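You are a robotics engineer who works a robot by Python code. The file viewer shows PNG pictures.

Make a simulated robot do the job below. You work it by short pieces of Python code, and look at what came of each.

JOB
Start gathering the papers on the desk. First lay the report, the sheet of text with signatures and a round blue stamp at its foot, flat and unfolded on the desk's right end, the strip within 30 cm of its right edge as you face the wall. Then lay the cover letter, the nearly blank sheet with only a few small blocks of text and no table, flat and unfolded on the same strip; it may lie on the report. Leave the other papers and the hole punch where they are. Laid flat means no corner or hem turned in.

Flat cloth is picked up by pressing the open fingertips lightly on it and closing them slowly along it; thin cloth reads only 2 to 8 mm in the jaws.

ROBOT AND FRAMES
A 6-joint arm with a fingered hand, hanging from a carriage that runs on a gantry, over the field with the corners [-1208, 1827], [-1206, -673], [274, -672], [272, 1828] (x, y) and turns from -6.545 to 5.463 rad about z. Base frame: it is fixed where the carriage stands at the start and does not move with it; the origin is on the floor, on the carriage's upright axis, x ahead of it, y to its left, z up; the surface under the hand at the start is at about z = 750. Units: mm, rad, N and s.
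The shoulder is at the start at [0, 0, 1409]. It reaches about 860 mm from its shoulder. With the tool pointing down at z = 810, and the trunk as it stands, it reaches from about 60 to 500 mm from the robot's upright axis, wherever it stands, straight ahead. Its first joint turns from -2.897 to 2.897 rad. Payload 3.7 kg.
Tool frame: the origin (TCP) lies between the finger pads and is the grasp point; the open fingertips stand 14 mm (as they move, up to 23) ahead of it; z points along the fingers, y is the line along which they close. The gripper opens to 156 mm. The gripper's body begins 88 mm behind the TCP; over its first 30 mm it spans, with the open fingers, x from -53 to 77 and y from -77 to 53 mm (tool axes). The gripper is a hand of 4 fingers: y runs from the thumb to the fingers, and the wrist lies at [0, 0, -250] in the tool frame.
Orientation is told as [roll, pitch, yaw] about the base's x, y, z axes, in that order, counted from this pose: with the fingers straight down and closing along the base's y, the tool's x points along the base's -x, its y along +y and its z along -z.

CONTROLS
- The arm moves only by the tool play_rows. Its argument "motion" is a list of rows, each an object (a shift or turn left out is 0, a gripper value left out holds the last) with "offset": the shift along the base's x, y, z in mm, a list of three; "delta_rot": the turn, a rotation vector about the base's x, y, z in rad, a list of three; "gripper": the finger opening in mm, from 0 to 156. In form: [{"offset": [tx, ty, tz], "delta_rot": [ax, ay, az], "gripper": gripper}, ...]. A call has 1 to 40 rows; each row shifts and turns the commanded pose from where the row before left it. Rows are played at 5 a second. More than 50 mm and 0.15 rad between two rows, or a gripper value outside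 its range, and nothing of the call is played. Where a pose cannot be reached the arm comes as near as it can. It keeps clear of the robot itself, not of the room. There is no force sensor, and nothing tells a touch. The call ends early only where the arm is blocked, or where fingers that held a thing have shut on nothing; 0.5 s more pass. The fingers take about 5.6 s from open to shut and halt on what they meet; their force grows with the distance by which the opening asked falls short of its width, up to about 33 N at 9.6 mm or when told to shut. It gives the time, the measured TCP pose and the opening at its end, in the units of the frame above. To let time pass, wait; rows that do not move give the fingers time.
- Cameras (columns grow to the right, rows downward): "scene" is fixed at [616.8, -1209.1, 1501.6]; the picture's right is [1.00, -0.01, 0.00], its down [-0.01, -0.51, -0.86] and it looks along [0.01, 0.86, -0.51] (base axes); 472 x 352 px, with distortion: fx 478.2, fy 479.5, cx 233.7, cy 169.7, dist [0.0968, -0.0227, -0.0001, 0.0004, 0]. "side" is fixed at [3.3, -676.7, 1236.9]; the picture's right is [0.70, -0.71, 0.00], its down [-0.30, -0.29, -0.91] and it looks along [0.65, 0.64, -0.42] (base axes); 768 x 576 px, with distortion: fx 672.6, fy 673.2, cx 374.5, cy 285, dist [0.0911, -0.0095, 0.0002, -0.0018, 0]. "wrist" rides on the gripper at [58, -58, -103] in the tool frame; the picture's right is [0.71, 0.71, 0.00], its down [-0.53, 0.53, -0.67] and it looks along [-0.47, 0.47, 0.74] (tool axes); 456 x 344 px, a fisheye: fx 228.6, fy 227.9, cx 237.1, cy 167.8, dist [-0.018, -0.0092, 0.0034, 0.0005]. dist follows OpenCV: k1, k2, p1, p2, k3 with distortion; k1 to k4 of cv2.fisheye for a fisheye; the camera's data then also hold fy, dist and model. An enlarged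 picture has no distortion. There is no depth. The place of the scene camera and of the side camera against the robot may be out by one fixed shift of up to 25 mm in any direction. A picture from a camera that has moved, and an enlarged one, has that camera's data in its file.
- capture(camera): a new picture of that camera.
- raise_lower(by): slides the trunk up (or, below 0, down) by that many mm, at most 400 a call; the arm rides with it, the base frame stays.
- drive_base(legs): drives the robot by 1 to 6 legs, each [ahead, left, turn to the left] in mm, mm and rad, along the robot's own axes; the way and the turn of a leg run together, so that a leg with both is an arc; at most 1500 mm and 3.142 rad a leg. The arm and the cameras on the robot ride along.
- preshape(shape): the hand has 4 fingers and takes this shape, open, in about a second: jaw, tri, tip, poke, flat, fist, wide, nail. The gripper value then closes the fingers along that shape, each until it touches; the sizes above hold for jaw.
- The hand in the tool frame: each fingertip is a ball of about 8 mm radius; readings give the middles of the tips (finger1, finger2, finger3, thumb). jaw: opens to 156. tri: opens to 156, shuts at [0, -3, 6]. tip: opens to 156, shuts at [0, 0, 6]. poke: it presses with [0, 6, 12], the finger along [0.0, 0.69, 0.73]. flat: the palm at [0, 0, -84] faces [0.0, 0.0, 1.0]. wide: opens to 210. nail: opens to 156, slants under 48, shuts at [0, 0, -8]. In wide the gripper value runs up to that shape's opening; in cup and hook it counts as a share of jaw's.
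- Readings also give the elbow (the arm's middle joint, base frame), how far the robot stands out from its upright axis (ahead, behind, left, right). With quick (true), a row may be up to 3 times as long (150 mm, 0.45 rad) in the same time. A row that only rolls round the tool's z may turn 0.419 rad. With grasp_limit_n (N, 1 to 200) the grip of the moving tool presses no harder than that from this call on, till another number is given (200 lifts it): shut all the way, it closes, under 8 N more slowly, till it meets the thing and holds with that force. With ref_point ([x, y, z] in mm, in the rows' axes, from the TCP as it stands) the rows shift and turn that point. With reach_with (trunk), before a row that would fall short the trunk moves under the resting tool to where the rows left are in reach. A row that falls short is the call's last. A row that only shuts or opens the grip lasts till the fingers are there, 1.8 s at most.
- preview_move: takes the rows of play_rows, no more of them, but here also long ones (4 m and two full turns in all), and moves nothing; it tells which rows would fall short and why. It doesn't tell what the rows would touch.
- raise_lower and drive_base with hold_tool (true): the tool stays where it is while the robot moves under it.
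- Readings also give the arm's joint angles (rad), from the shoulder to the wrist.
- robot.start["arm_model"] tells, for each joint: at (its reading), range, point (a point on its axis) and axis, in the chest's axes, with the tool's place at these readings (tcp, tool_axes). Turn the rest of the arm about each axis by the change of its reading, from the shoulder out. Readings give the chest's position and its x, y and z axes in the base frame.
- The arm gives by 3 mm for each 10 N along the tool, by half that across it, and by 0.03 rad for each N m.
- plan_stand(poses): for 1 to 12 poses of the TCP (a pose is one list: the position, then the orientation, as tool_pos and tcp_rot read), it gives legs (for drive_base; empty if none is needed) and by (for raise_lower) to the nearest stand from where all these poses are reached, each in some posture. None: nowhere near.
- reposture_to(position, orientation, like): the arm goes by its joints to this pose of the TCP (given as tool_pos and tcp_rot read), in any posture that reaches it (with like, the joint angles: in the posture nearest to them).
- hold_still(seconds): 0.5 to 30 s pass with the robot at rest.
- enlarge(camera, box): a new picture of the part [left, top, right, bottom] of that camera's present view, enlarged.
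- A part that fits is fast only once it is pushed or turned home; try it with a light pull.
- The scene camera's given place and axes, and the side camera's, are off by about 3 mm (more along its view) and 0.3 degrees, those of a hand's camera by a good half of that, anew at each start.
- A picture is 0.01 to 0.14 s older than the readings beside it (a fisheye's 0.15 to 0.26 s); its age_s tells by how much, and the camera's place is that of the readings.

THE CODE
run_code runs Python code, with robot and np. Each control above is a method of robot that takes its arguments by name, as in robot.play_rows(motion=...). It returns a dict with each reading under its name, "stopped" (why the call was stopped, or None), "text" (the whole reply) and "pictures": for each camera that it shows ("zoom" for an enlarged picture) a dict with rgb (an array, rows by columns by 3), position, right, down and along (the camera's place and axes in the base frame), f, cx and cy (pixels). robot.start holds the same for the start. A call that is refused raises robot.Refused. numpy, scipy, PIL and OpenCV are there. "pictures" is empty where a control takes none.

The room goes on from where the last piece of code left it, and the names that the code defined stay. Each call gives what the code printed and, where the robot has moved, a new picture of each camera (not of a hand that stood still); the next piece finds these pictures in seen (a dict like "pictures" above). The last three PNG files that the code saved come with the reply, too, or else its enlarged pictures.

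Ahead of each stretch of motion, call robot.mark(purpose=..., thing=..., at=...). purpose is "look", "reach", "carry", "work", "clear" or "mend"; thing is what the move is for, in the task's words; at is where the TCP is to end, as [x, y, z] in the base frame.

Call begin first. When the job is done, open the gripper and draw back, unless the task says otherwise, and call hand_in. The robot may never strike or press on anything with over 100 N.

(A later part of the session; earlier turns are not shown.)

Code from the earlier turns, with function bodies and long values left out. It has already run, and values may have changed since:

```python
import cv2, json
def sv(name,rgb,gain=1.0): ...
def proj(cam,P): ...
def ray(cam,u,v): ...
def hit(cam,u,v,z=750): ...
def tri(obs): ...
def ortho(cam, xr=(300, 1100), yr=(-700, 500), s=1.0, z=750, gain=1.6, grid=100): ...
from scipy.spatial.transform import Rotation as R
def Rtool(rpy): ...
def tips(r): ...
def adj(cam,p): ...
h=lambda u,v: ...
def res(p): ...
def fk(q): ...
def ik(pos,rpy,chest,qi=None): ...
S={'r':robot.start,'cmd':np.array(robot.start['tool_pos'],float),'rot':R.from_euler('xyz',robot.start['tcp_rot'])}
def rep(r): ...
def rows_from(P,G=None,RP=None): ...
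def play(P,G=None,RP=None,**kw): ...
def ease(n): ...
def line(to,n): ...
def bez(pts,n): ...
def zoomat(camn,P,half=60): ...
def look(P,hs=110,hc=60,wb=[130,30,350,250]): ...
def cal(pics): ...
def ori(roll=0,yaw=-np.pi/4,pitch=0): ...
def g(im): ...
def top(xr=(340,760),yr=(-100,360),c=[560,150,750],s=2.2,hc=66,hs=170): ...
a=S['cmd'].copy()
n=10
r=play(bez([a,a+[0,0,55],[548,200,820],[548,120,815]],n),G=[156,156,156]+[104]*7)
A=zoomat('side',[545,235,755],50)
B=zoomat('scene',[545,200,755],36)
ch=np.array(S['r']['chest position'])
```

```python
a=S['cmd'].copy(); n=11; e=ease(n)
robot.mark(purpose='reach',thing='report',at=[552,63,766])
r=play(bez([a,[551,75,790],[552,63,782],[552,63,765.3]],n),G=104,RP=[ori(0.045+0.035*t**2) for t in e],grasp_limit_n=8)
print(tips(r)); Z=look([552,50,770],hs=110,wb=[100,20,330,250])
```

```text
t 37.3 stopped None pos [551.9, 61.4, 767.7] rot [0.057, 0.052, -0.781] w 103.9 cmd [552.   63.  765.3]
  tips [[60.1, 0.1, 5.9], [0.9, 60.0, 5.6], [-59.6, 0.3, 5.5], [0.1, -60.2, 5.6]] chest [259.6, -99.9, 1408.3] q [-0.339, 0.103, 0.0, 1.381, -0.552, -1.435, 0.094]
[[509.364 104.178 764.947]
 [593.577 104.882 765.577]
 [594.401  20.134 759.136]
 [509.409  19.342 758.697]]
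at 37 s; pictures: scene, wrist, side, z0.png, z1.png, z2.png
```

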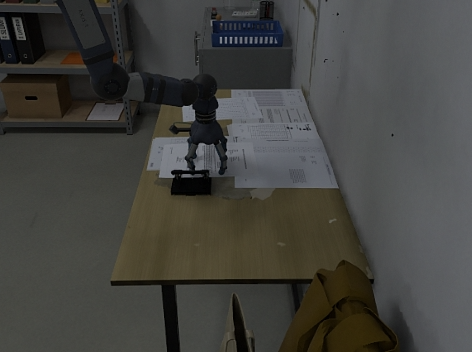

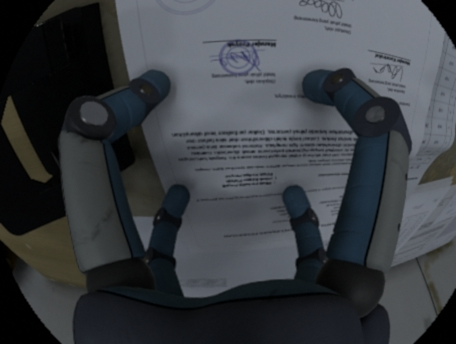

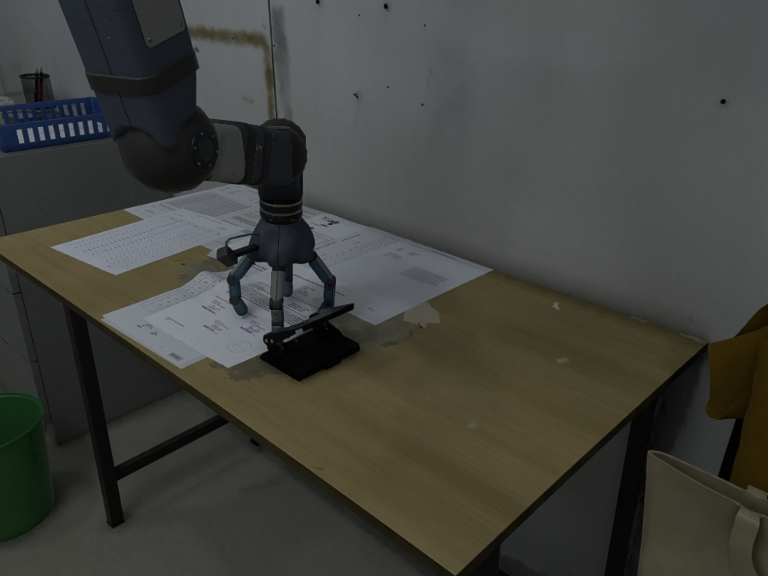

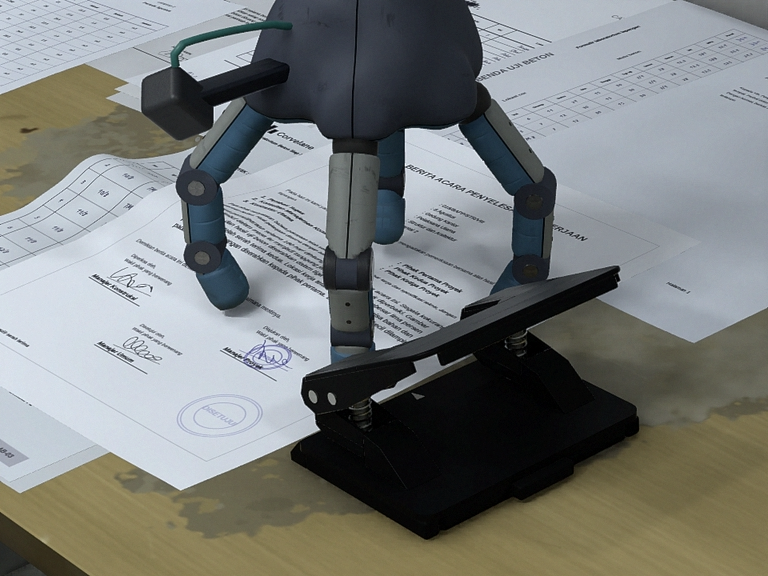

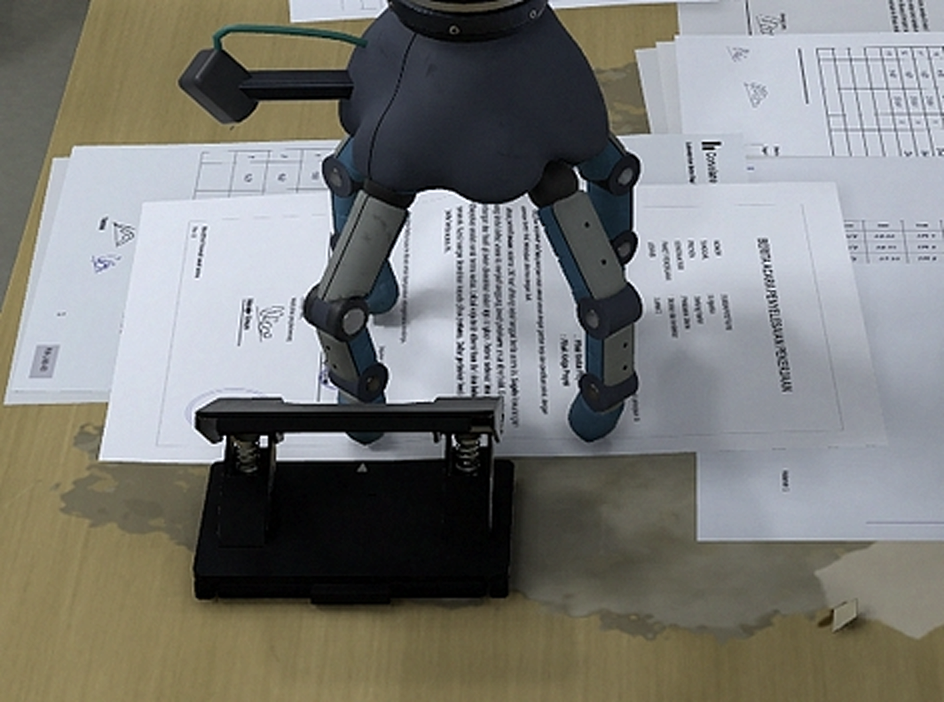

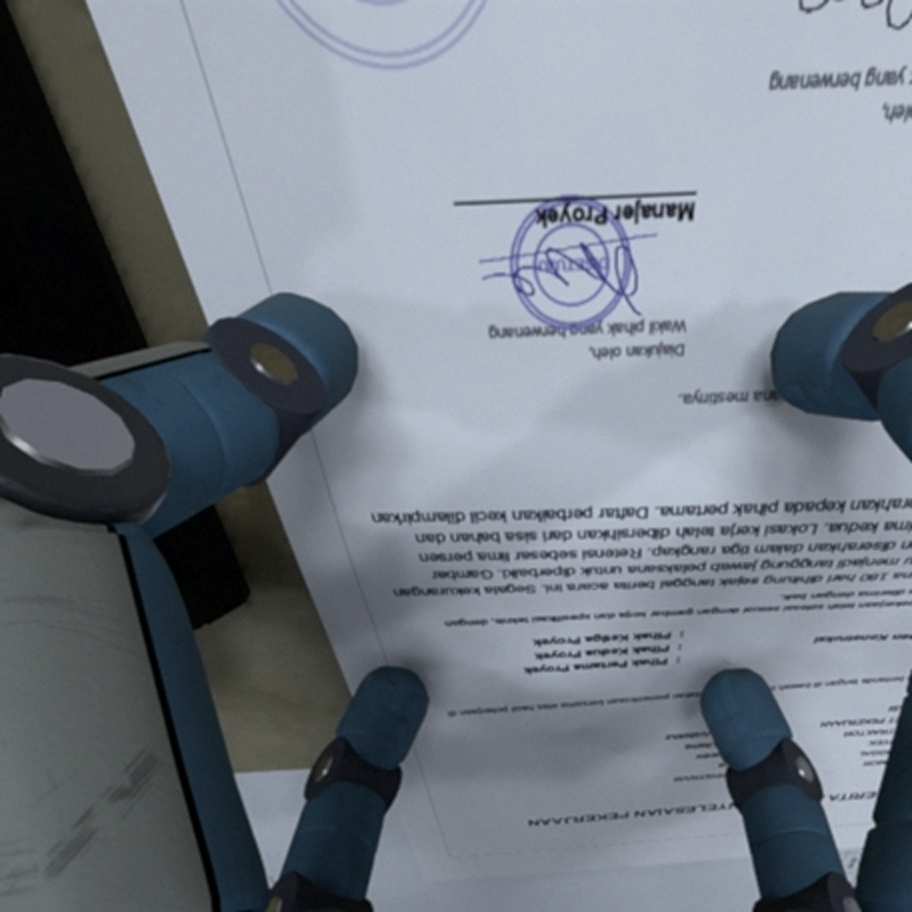

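```python
robot.mark(purpose='work',thing='report',at=[552,30,764])
def lin(to,n): return S['cmd']+np.outer(np.arange(1,n+1)/n,np.array(to,float)-S['cmd'])
n=8
r=play(lin([552,51,764.4],n),G=np.linspace(104,72,n+1)[1:])
print(tips(r)); Z=look([552,90,770],hs=140,wb=[100,20,330,250])
```

```text
t 39.4 stopped None pos [551.5, 49.4, 766.1] rot [0.049, 0.055, -0.782] w 63.5 cmd [552.   51.  764.4]
  tips [[34.1, 0.2, 3.8], [-0.4, 34.5, 3.7], [-30.7, 0.1, 3.4], [0.0, -38.7, 5.3]] chest [259.3, -100.3, 1408.2] q [-0.297, 0.098, 0.0, 1.379, -0.585, -1.438, 0.086]
[[527.467  73.814 764.195]
 [576.116  73.773 764.075]
 [573.304  28.119 761.026]
 [524.163  22.438 758.922]]
at 40 s; pictures: scene, wrist, side, z0.png, z1.png, z2.png
```

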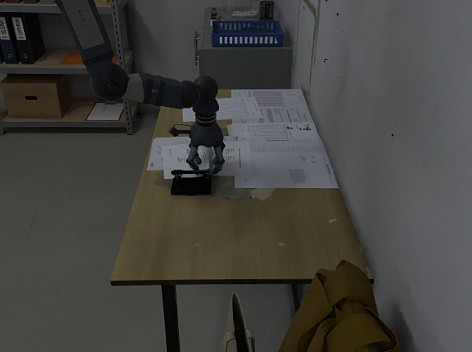

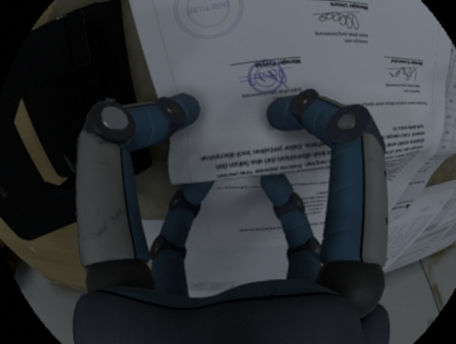

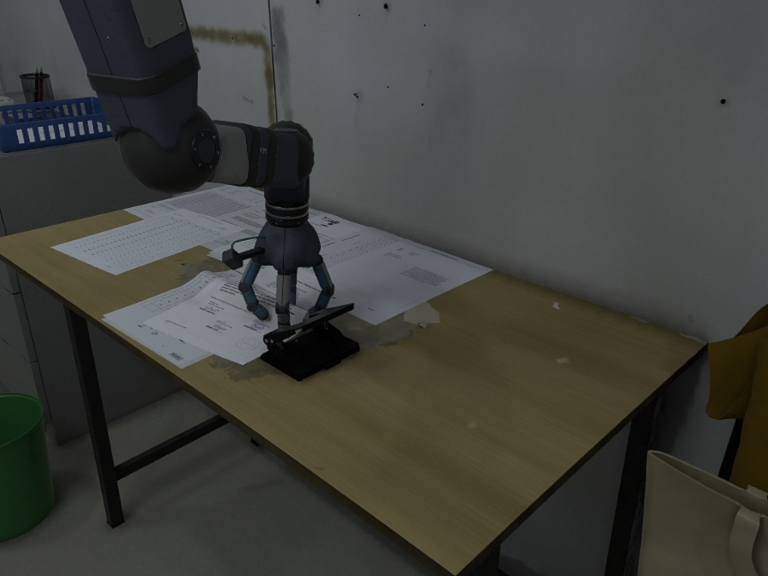

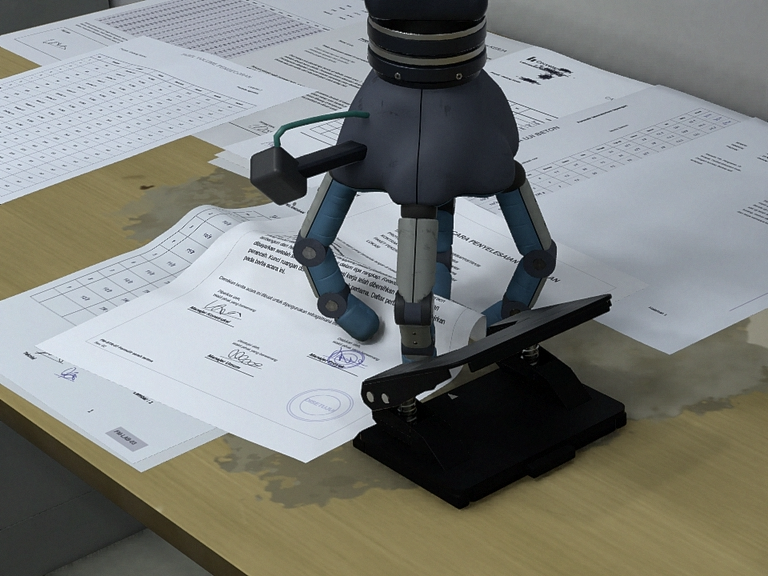

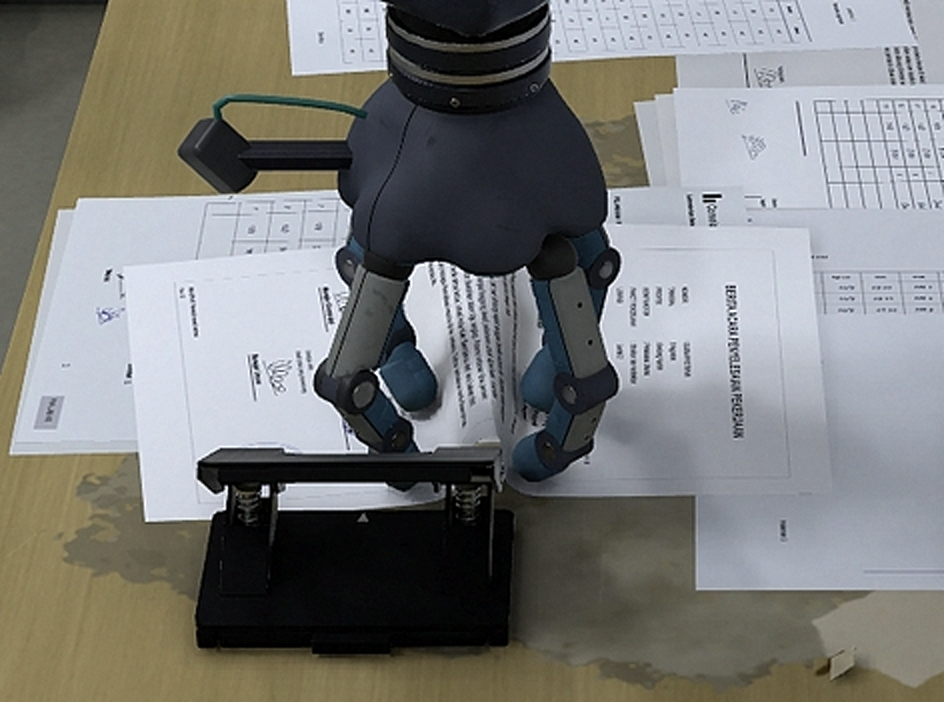

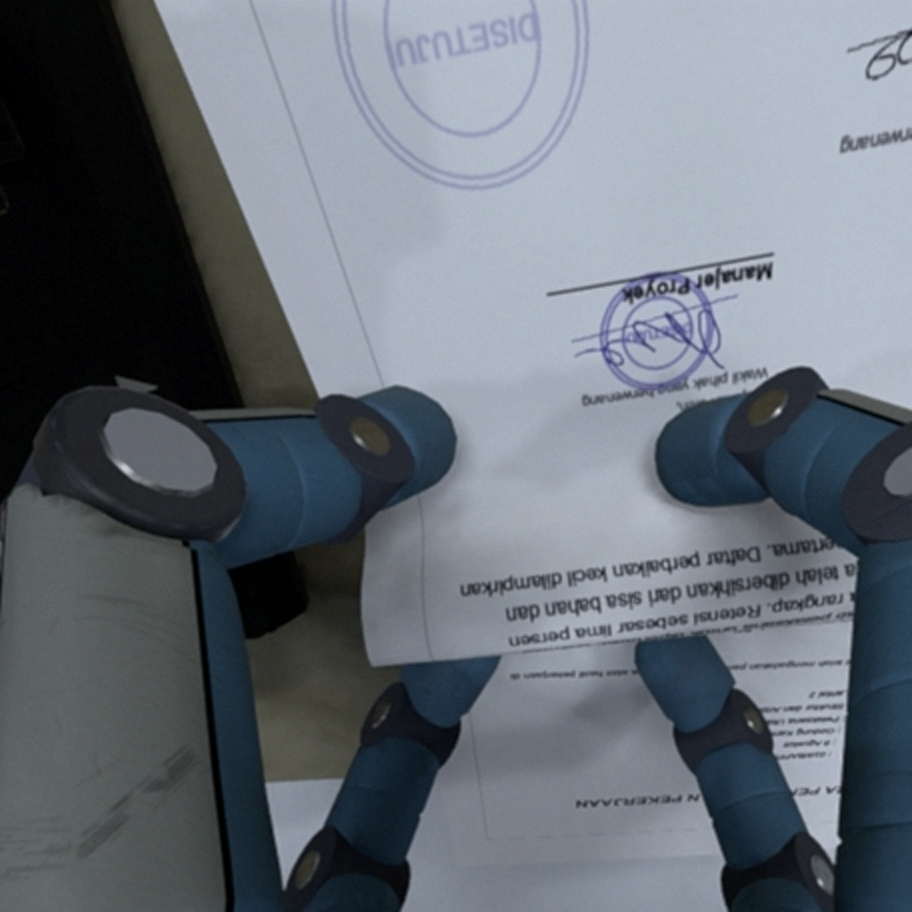

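```python
n=13
r=play(lin([552,37,764.2],n),G=np.linspace(72,16,n+1)[1:])
print(tips(r)); Z=look([552,90,770],hs=140,wb=[100,20,330,250])
```

```text
t 42.9 stopped None pos [551.2, 35.0, 766.6] rot [0.058, 0.06, -0.78] w 19.6 cmd [552.   37.  764.2]
  tips [[16.8, 0.3, 5.6], [0.0, 16.5, 5.6], [-16.2, 0.2, 5.9], [-0.5, -17.2, 6.5]] chest [259.4, -100.0, 1408.3] q [-0.239, 0.08, 0.0, 1.4, -0.635, -1.435, 0.077]
[[539.479  47.473 762.044]
 [562.815  47.137 761.974]
 [562.826  24.26  759.761]
 [539.425  23.025 759.097]]
at 43 s; pictures: scene, wrist, side, z0.png, z1.png, z2.png
```

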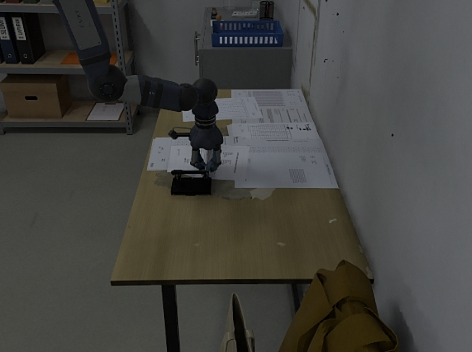

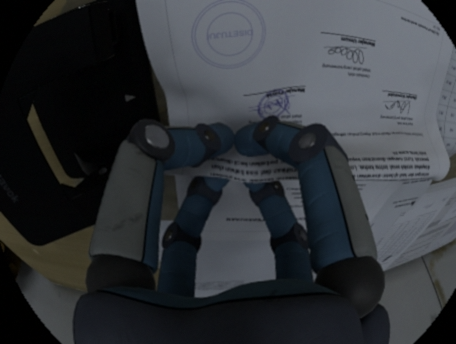

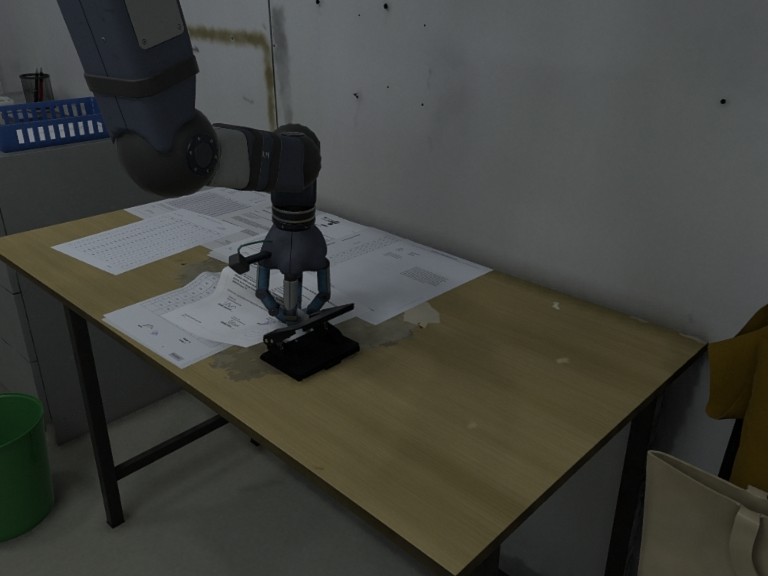

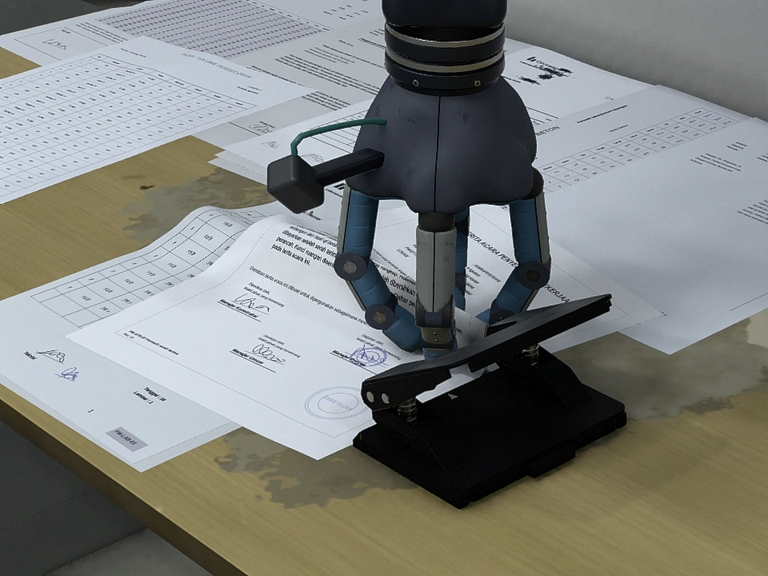

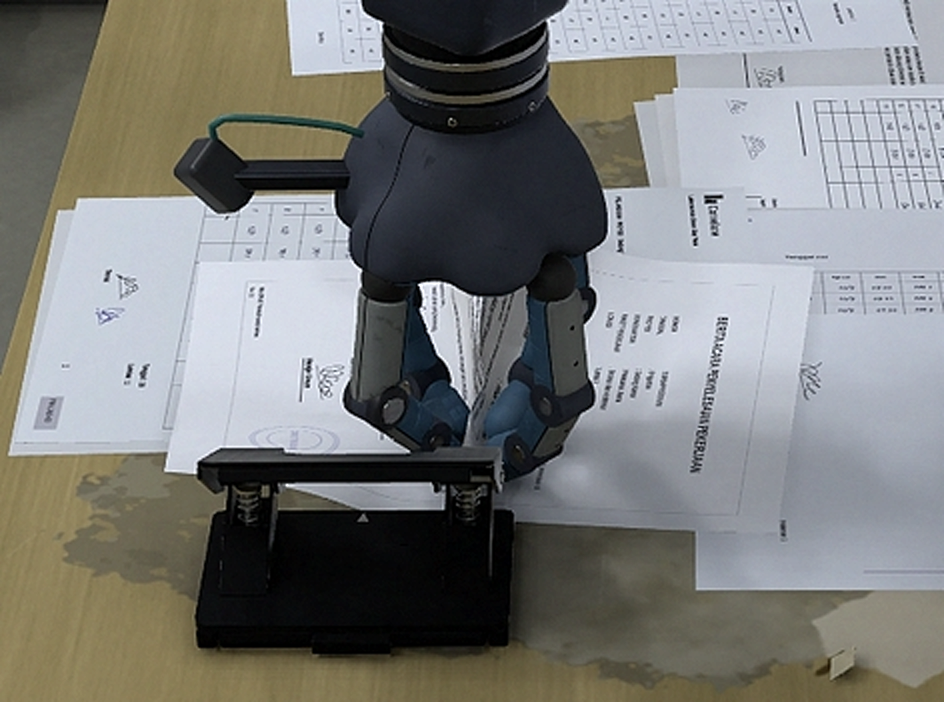

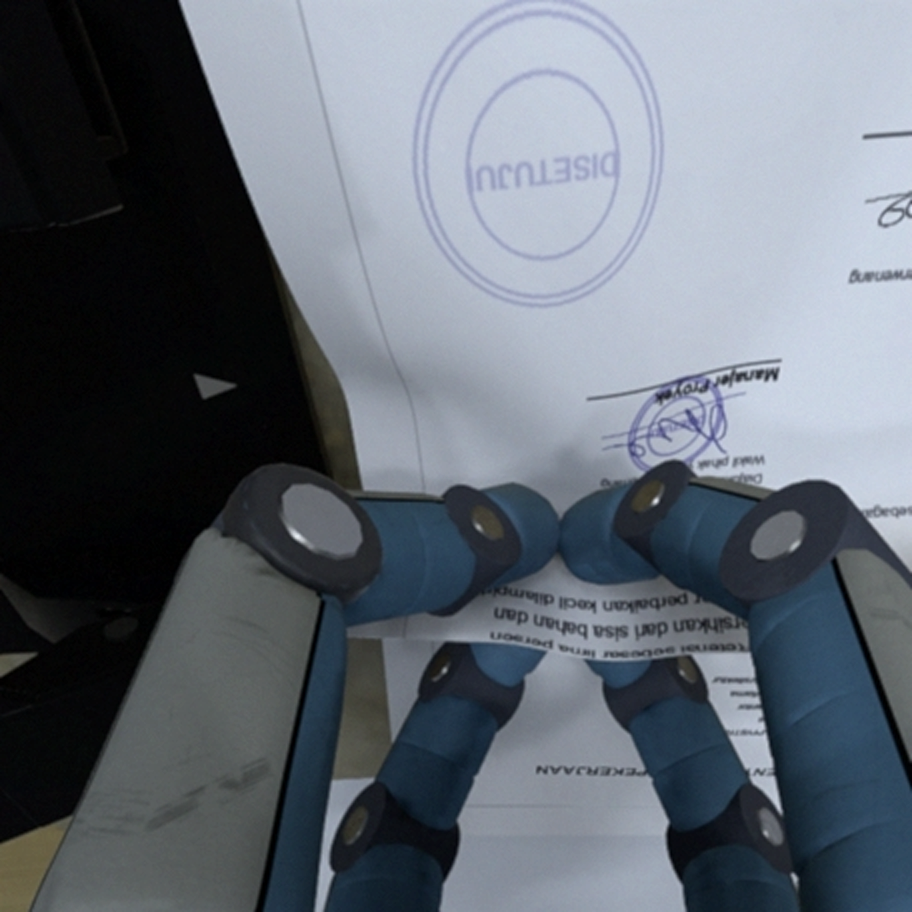

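```python
robot.mark(purpose='carry',thing='report',at=[535,-340,768])
n=10; P=line([552,42,850],n)
RP=[ori(0.08*max(0,1-(p_[2]-764.2)/24)) for p_ in P]
r=play(P,RP=RP)
Z=look([552,90,810],hs=160,hc=70,wb=[60,10,400,290])
```

```text
t 45.0 stopped None pos [551.4, 39.4, 801.3] rot [0.004, -0.001, -0.781] w 15.3 cmd [552.  42. 850.]
  tips [[16.8, 0.3, 5.6], [0.4, 16.1, 5.5], [-15.0, 0.5, 6.7], [-0.3, -15.4, 6.0]] chest [259.4, -100.0, 1408.0] q [-0.218, 0.23, 0.0, 1.346, -1.45, -1.569, 0.874]
at 45 s; pictures: scene, wrist, side, z0.png, z1.png, z2.png
```

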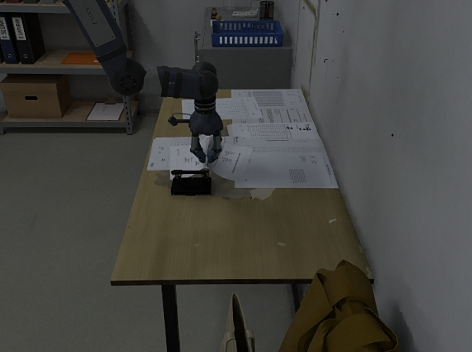

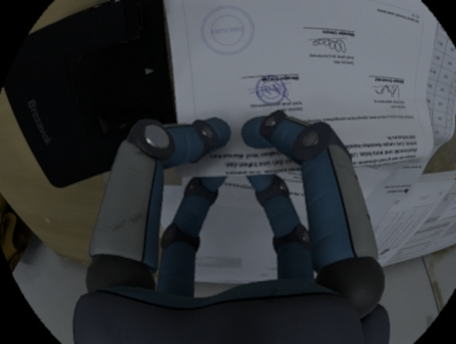

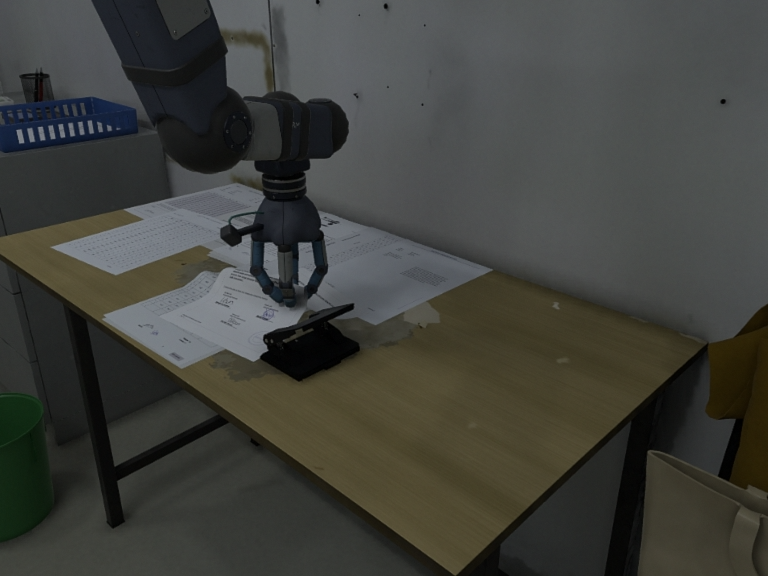

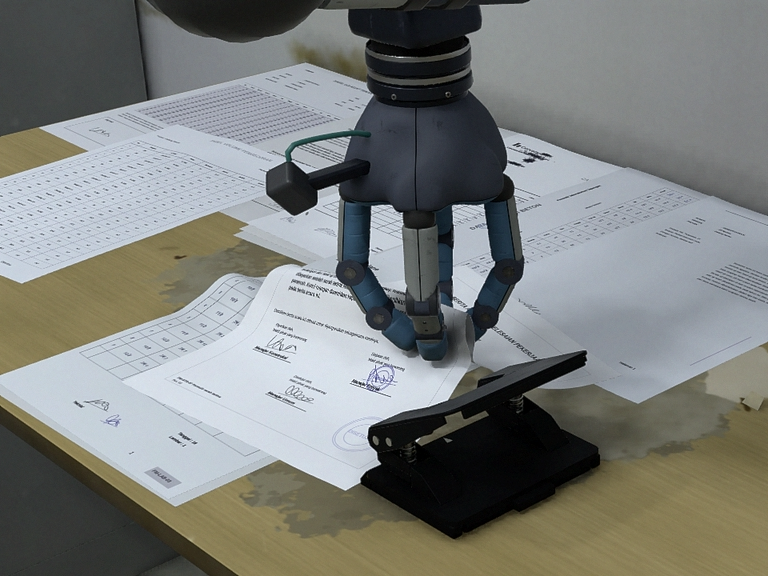

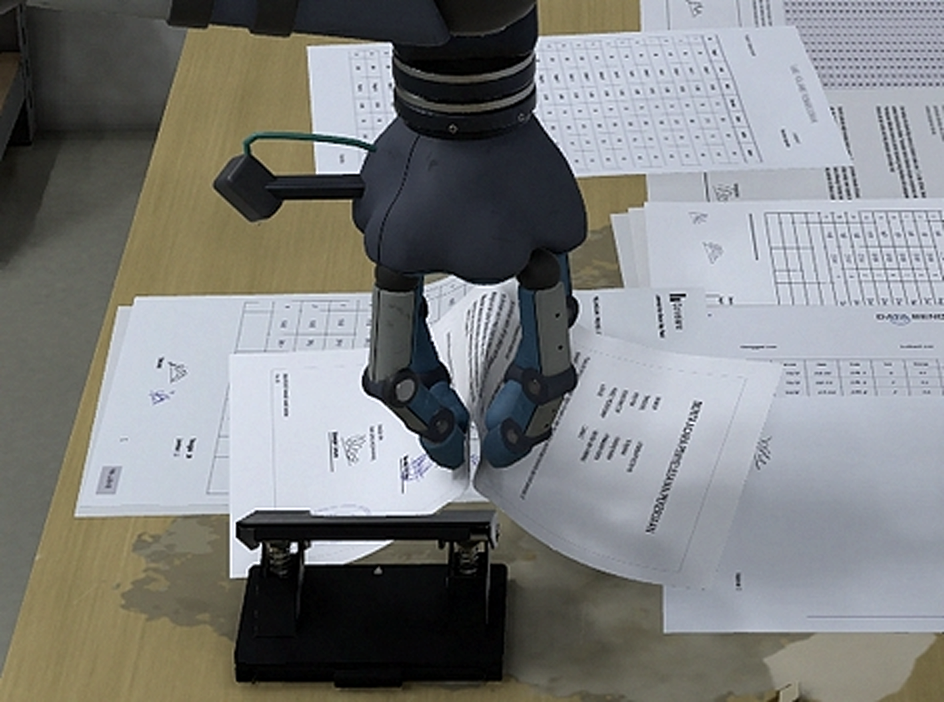

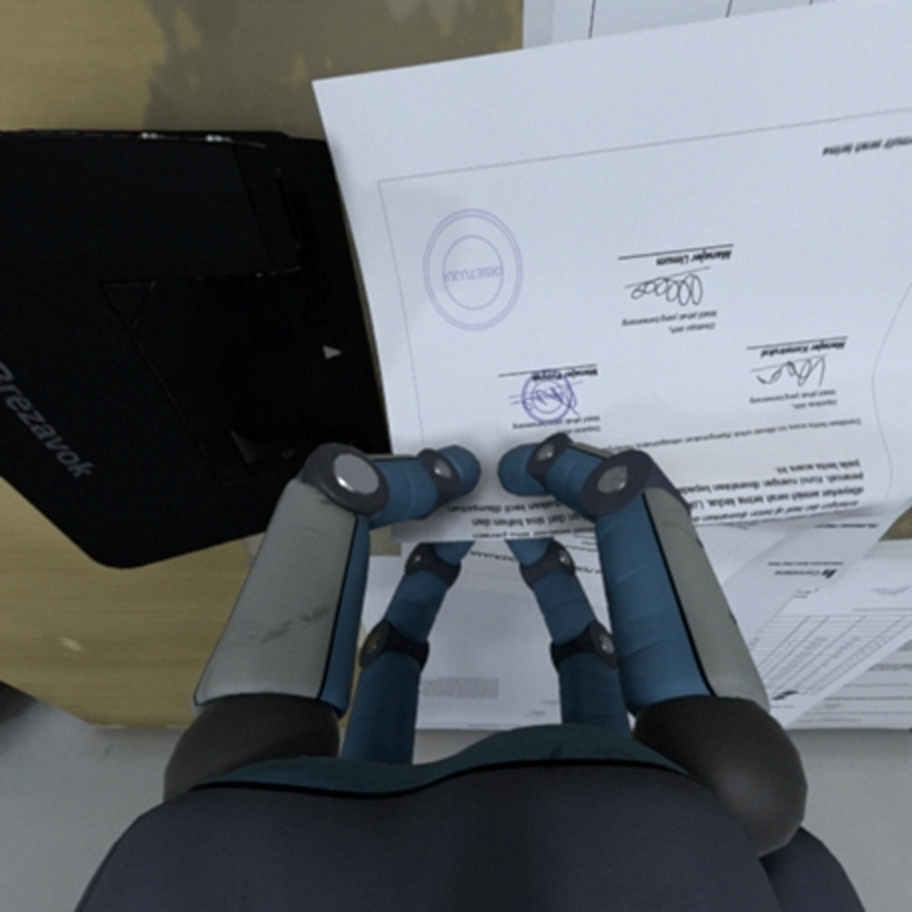

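```python
print(r['text'])
c=robot.capture(camera='wrist'); print(c['text'])
print(robot.preview_move(motion=[{'offset':[0,0,20]}]*2)['text'])
C=robot.enlarge(camera='wrist',box=[180,100,300,220])['pictures']['zoom']; sv('z1.png',cv2.resize(np.asarray(C['rgb']),None,fx=2,fy=2,interpolation=cv2.INTER_CUBIC),2)
B=zoomat('scene',[552,40,800],30); sv('z2.png',cv2.resize(np.asarray(B['rgb']),None,fx=2,fy=2,interpolation=cv2.INTER_CUBIC),1.8)
```

```text
clock: 45.0
tool_pos: [551.4, 39.4, 801.3]
tcp_rot: [0.004, -0.001, -0.781]
gripper_width: 15.3
shape: jaw
fingertips: [[16.8, 0.3, 5.6], [0.4, 16.1, 5.5], [-15.0, 0.5, 6.7], [-0.3, -15.4, 6.0]]
joint angles: [-0.218, 0.23, 0.0, 1.346, -1.45, -1.569, 0.874]
elbow: [367.1, -74.7, 1084.3]
out of reach, approached as far as the arm can: row 5 (row 5: joint 4 at its end (1 is at the shoulder); short by 7.0 mm and 0.0 rad)
joints allow a turn about the tool's z of: [2.094, -3.84]
trunk travel left (down, up): [-475.0, 204.0]
robot x, y, heading: [261.1, -101.9, -0.003]
stands out: [346.0, 94.0, 194.0, 94.0]
chest position: [259.4, -100.0, 1408.0]
chest axes: [[1.0, -0.0046, 0.0], [0.0046, 1.0, 0.0], [0.0, 0.0, 1.0]]
taken
would fall short: row 1, 2 (row 1: joint 4 at its end (1 is at the shoulder); short by 20.0 mm and 0.0 rad; another posture of the arm reaches the last pose; with reach_with the robot looks for a place from which the rows are in reach)
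fingertips at the last pose, as now bent (base frame): [[539.0, 51.0, 834.0], [563.0, 50.0, 834.0], [562.0, 28.0, 834.0], [540.0, 27.0, 834.0]]
at 45 s; pictures: scene, wrist, side, z1.png, z2.png
```

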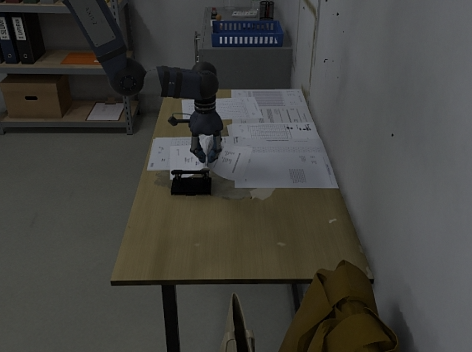

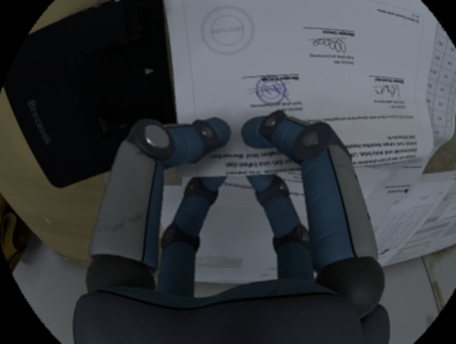

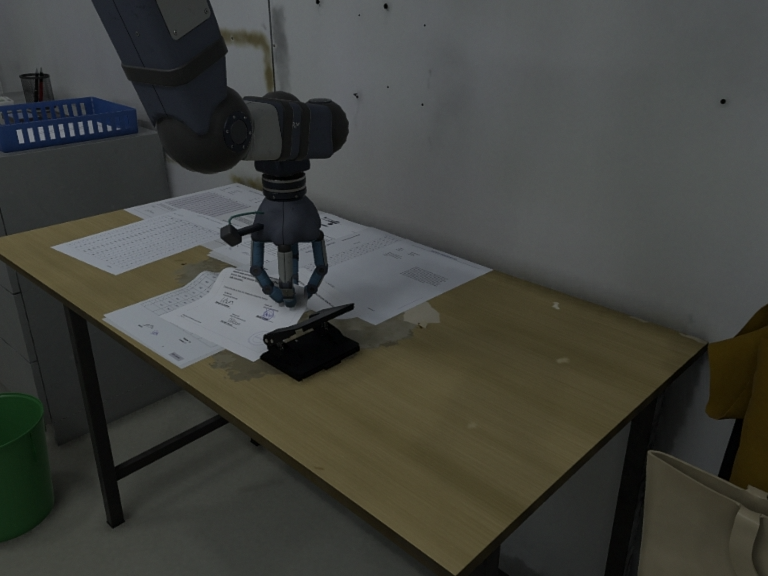

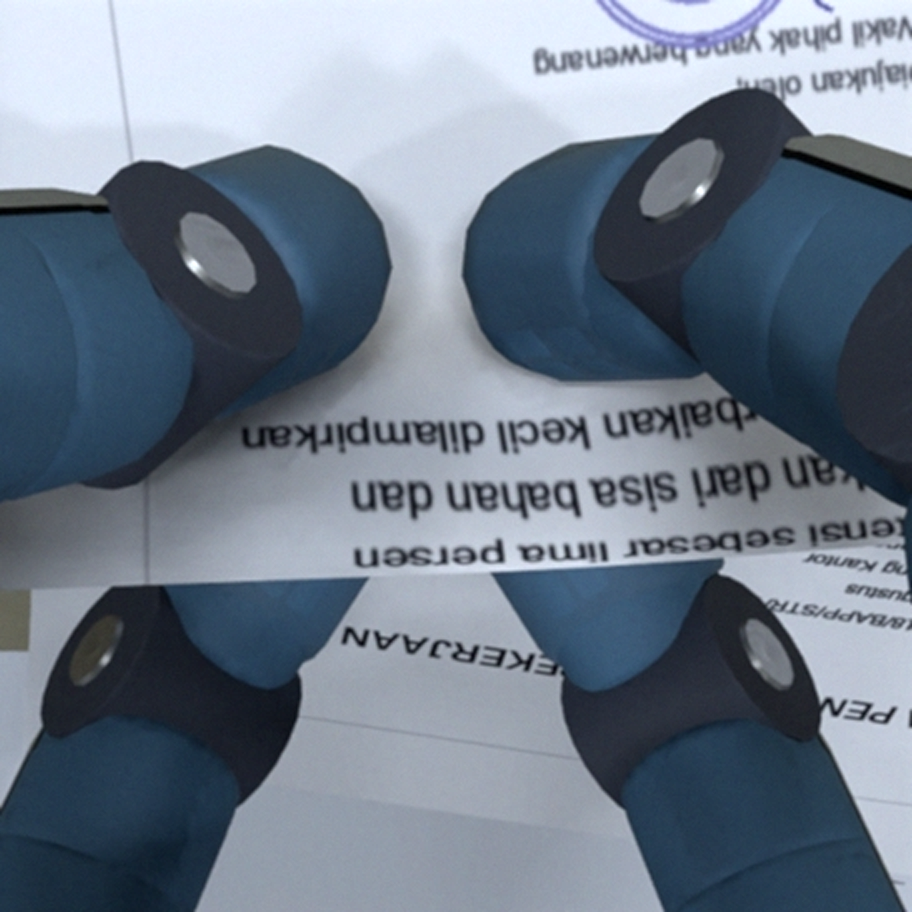

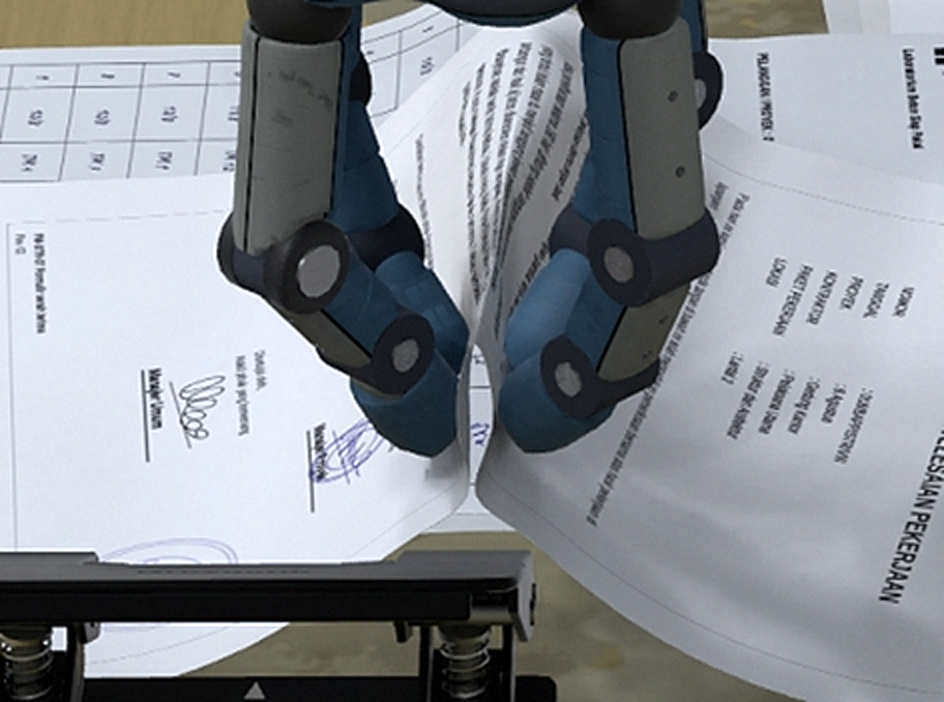

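```python
def sync():
    S['cmd']=np.array(S['r']['tool_pos'],float)
sync(); S['rot']=R.from_euler('xyz',ori(0))
r=play([S['cmd'].copy()],G=6)
r=rep(robot.raise_lower(by=170)); sync()
Z=look([552,70,890],hs=190,hc=85,wb=[60,10,400,290])
```

```text
t 46.1 stopped None pos [551.6, 39.5, 801.1] rot [0.004, 0.001, -0.782] w 7.2 cmd [551.4  39.4 801.3]
  tips [[9.7, -1.9, 4.1], [-0.6, 8.8, 4.4], [-10.1, 2.2, 3.7], [0.5, -8.3, 5.0]] chest [259.5, -100.0, 1408.0] q [-0.216, 0.232, 0.0, 1.34, -1.45, -1.567, 0.873]
t 48.6 stopped None pos [551.3, 39.5, 971.4] rot [0.004, 0.001, -0.782] w 6.3 cmd [551.4  39.4 801.3]
  tips [[9.4, -1.7, 4.6], [0.3, 9.8, 5.6], [-9.4, 1.8, 5.9], [-0.1, -9.7, 6.2]] chest [259.5, -98.2, 1578.7] q [-0.216, 0.234, 0.0, 1.339, -1.461, -1.567, 0.883]
at 49 s; pictures: scene, wrist, side, z0.png, z1.png, z2.png
```

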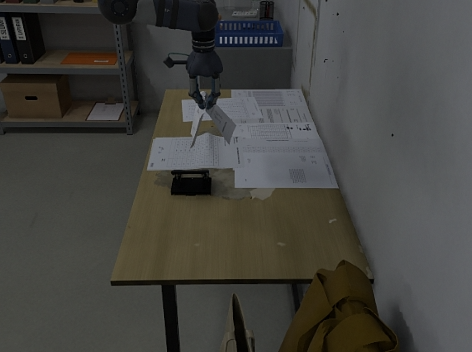

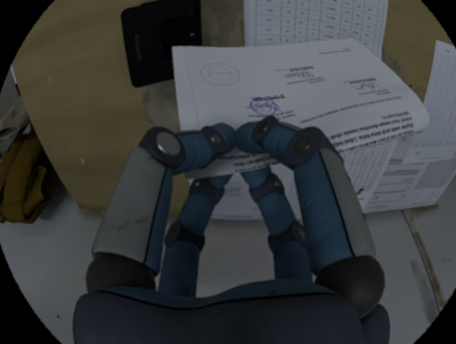

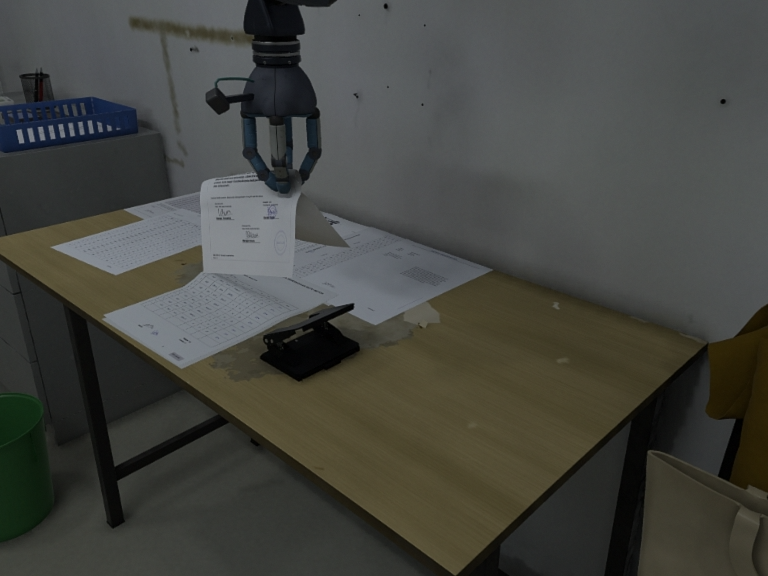

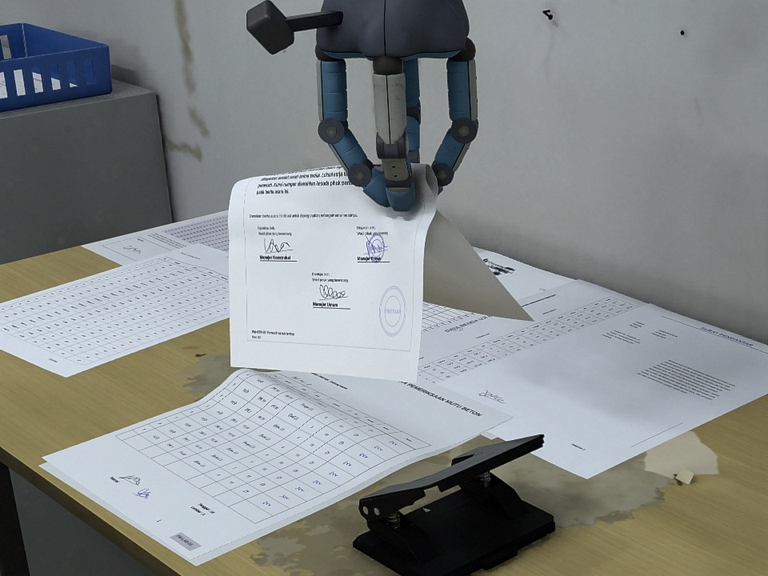

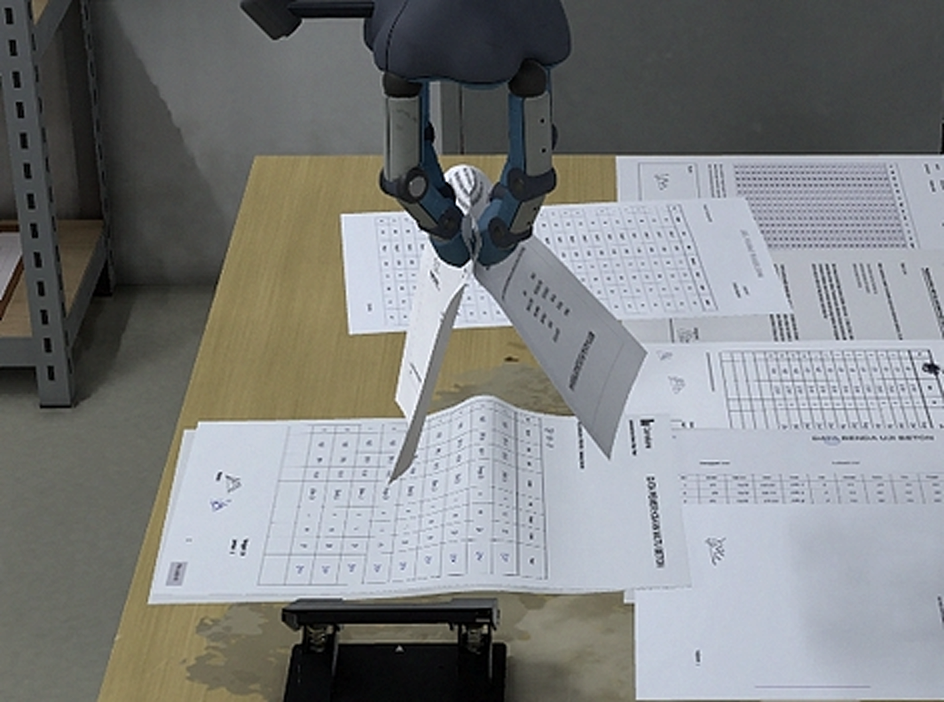

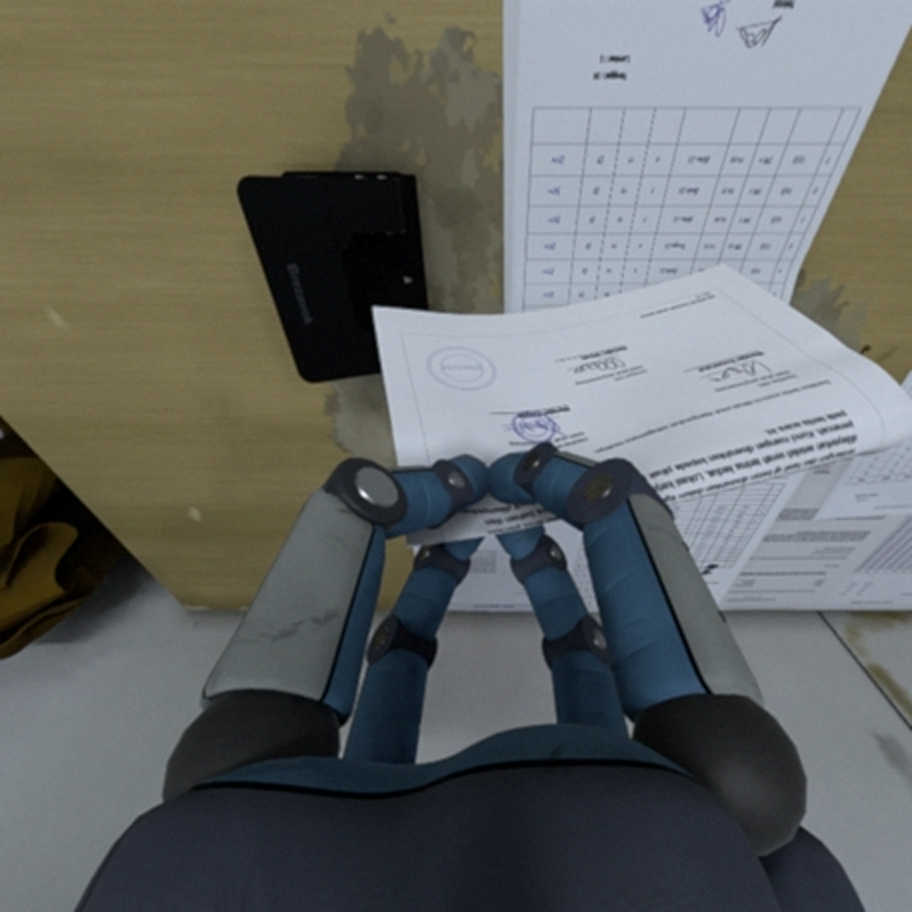

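```python
print('foot near',tri([(Z[0],418,381),(Z[1],*h(389,483)),(Z[2],*h(372,307))]))
print('foot far',tri([(Z[0],231,366),(Z[2],*h(721,265))]))
print('head near',tri([(Z[0],534,321),(Z[1],*h(647,350))]))
for z in (800,820,840,860): print(hit(Z[1],*h(610,458),z))
print('ridge far',tri([(Z[0],243,181),(Z[1],*h(463,168))]))
B=zoomat('scene',[600,150,750],75); sv('z0.png',ortho(B,(340,860),(-100,360),s=1.9,z=751,gain=1.6,grid=50))
A=zoomat('side',[650,90,750],45); sv('z1.png',A['rgb'],1.8)
```

```text
foot near (array([510.446, -21.431, 860.496]), [0.9514418246778613, 0.2816263361591057, 0.7736137021629583])
foot far (array([494.132, 177.947, 813.924]), [4.159907444241725, 4.1599074442419095])
head near (array([639.21 ,  13.771, 885.952]), [28.704426012142633, 28.704426012142733])
[623.62  120.873 800.   ]
[623.206  82.714 820.   ]
[622.792  44.556 840.   ]
[622.378   6.397 860.   ]
ridge far (array([540.748, 216.585, 938.282]), [2.6859594167071403, 2.6859594167073153])
at 50 s; pictures: z0.png, z1.png
```

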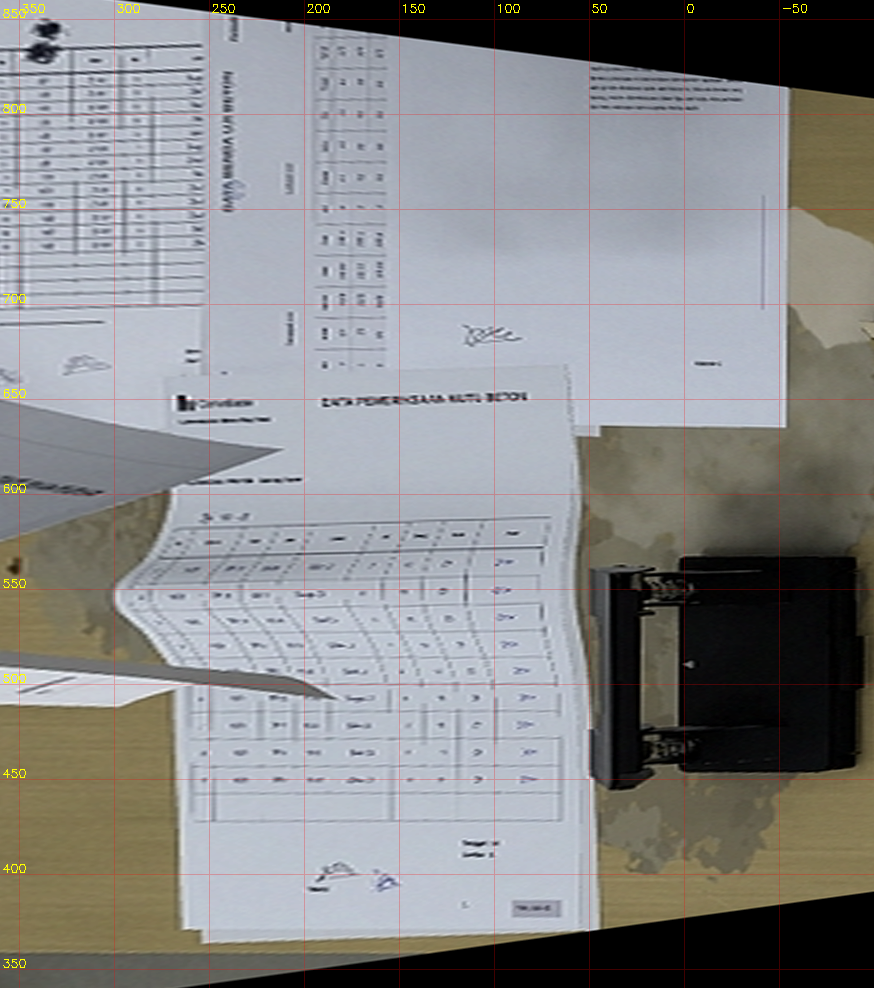

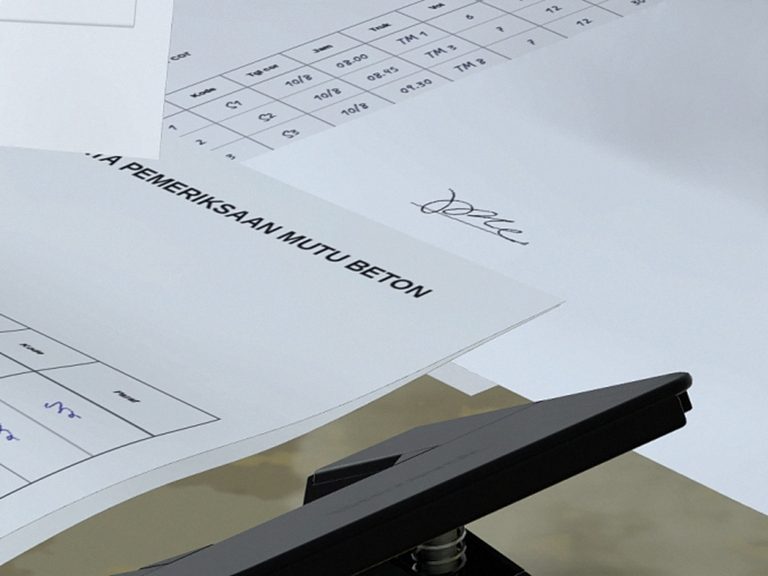

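```python
ch=np.array(S['r']['chest position'])
tgt=[552,-10,1006]
q,e=ik(tgt,ori(0),ch,qi=[-.3,.1,1.6,0,-1.7,-.5]); print(q,e)
like=[float(x) for x in (q[0],q[1],0,q[2],q[3],q[4],q[5])]
robot.mark(purpose='carry',thing='report',at=[530,-344,772])
r=rep(robot.reposture_to(position=tgt,orientation=[0,0,-np.pi/4],like=like))
S['cmd']=np.array(tgt,float); S['rot']=R.from_euler('xyz',ori(0))
if abs(r['tool_pos'][2]-1006)<8:
    r=play(bez([S['cmd'],[545,-150,1012],[505,-262,1006]],12))
    r=rep(robot.raise_lower(by=-90)); S['cmd'][2]-=90
Z=look([520,-220,840],hs=220,hc=85,wb=[60,10,400,290])
```

```text
[-0.293  0.009  1.756 -0.    -1.765 -0.493] 3.0090106316728375e-13
Traceback (most recent call last):
  File "code30", line 7, in <module>
    r=rep(robot.reposture_to(position=tgt,orientation=[0,0,-np.pi/4],like=like))
          ~~~~~~~~~~~~~~~~~~^^^^^^^^^^^^^^^^^^^^^^^^^^^^^^^^^^^^^^^^^^^^^^^^^^^
Refused: it found no way there; nothing moved
at 50 s; pictures: scene, wrist, side
```

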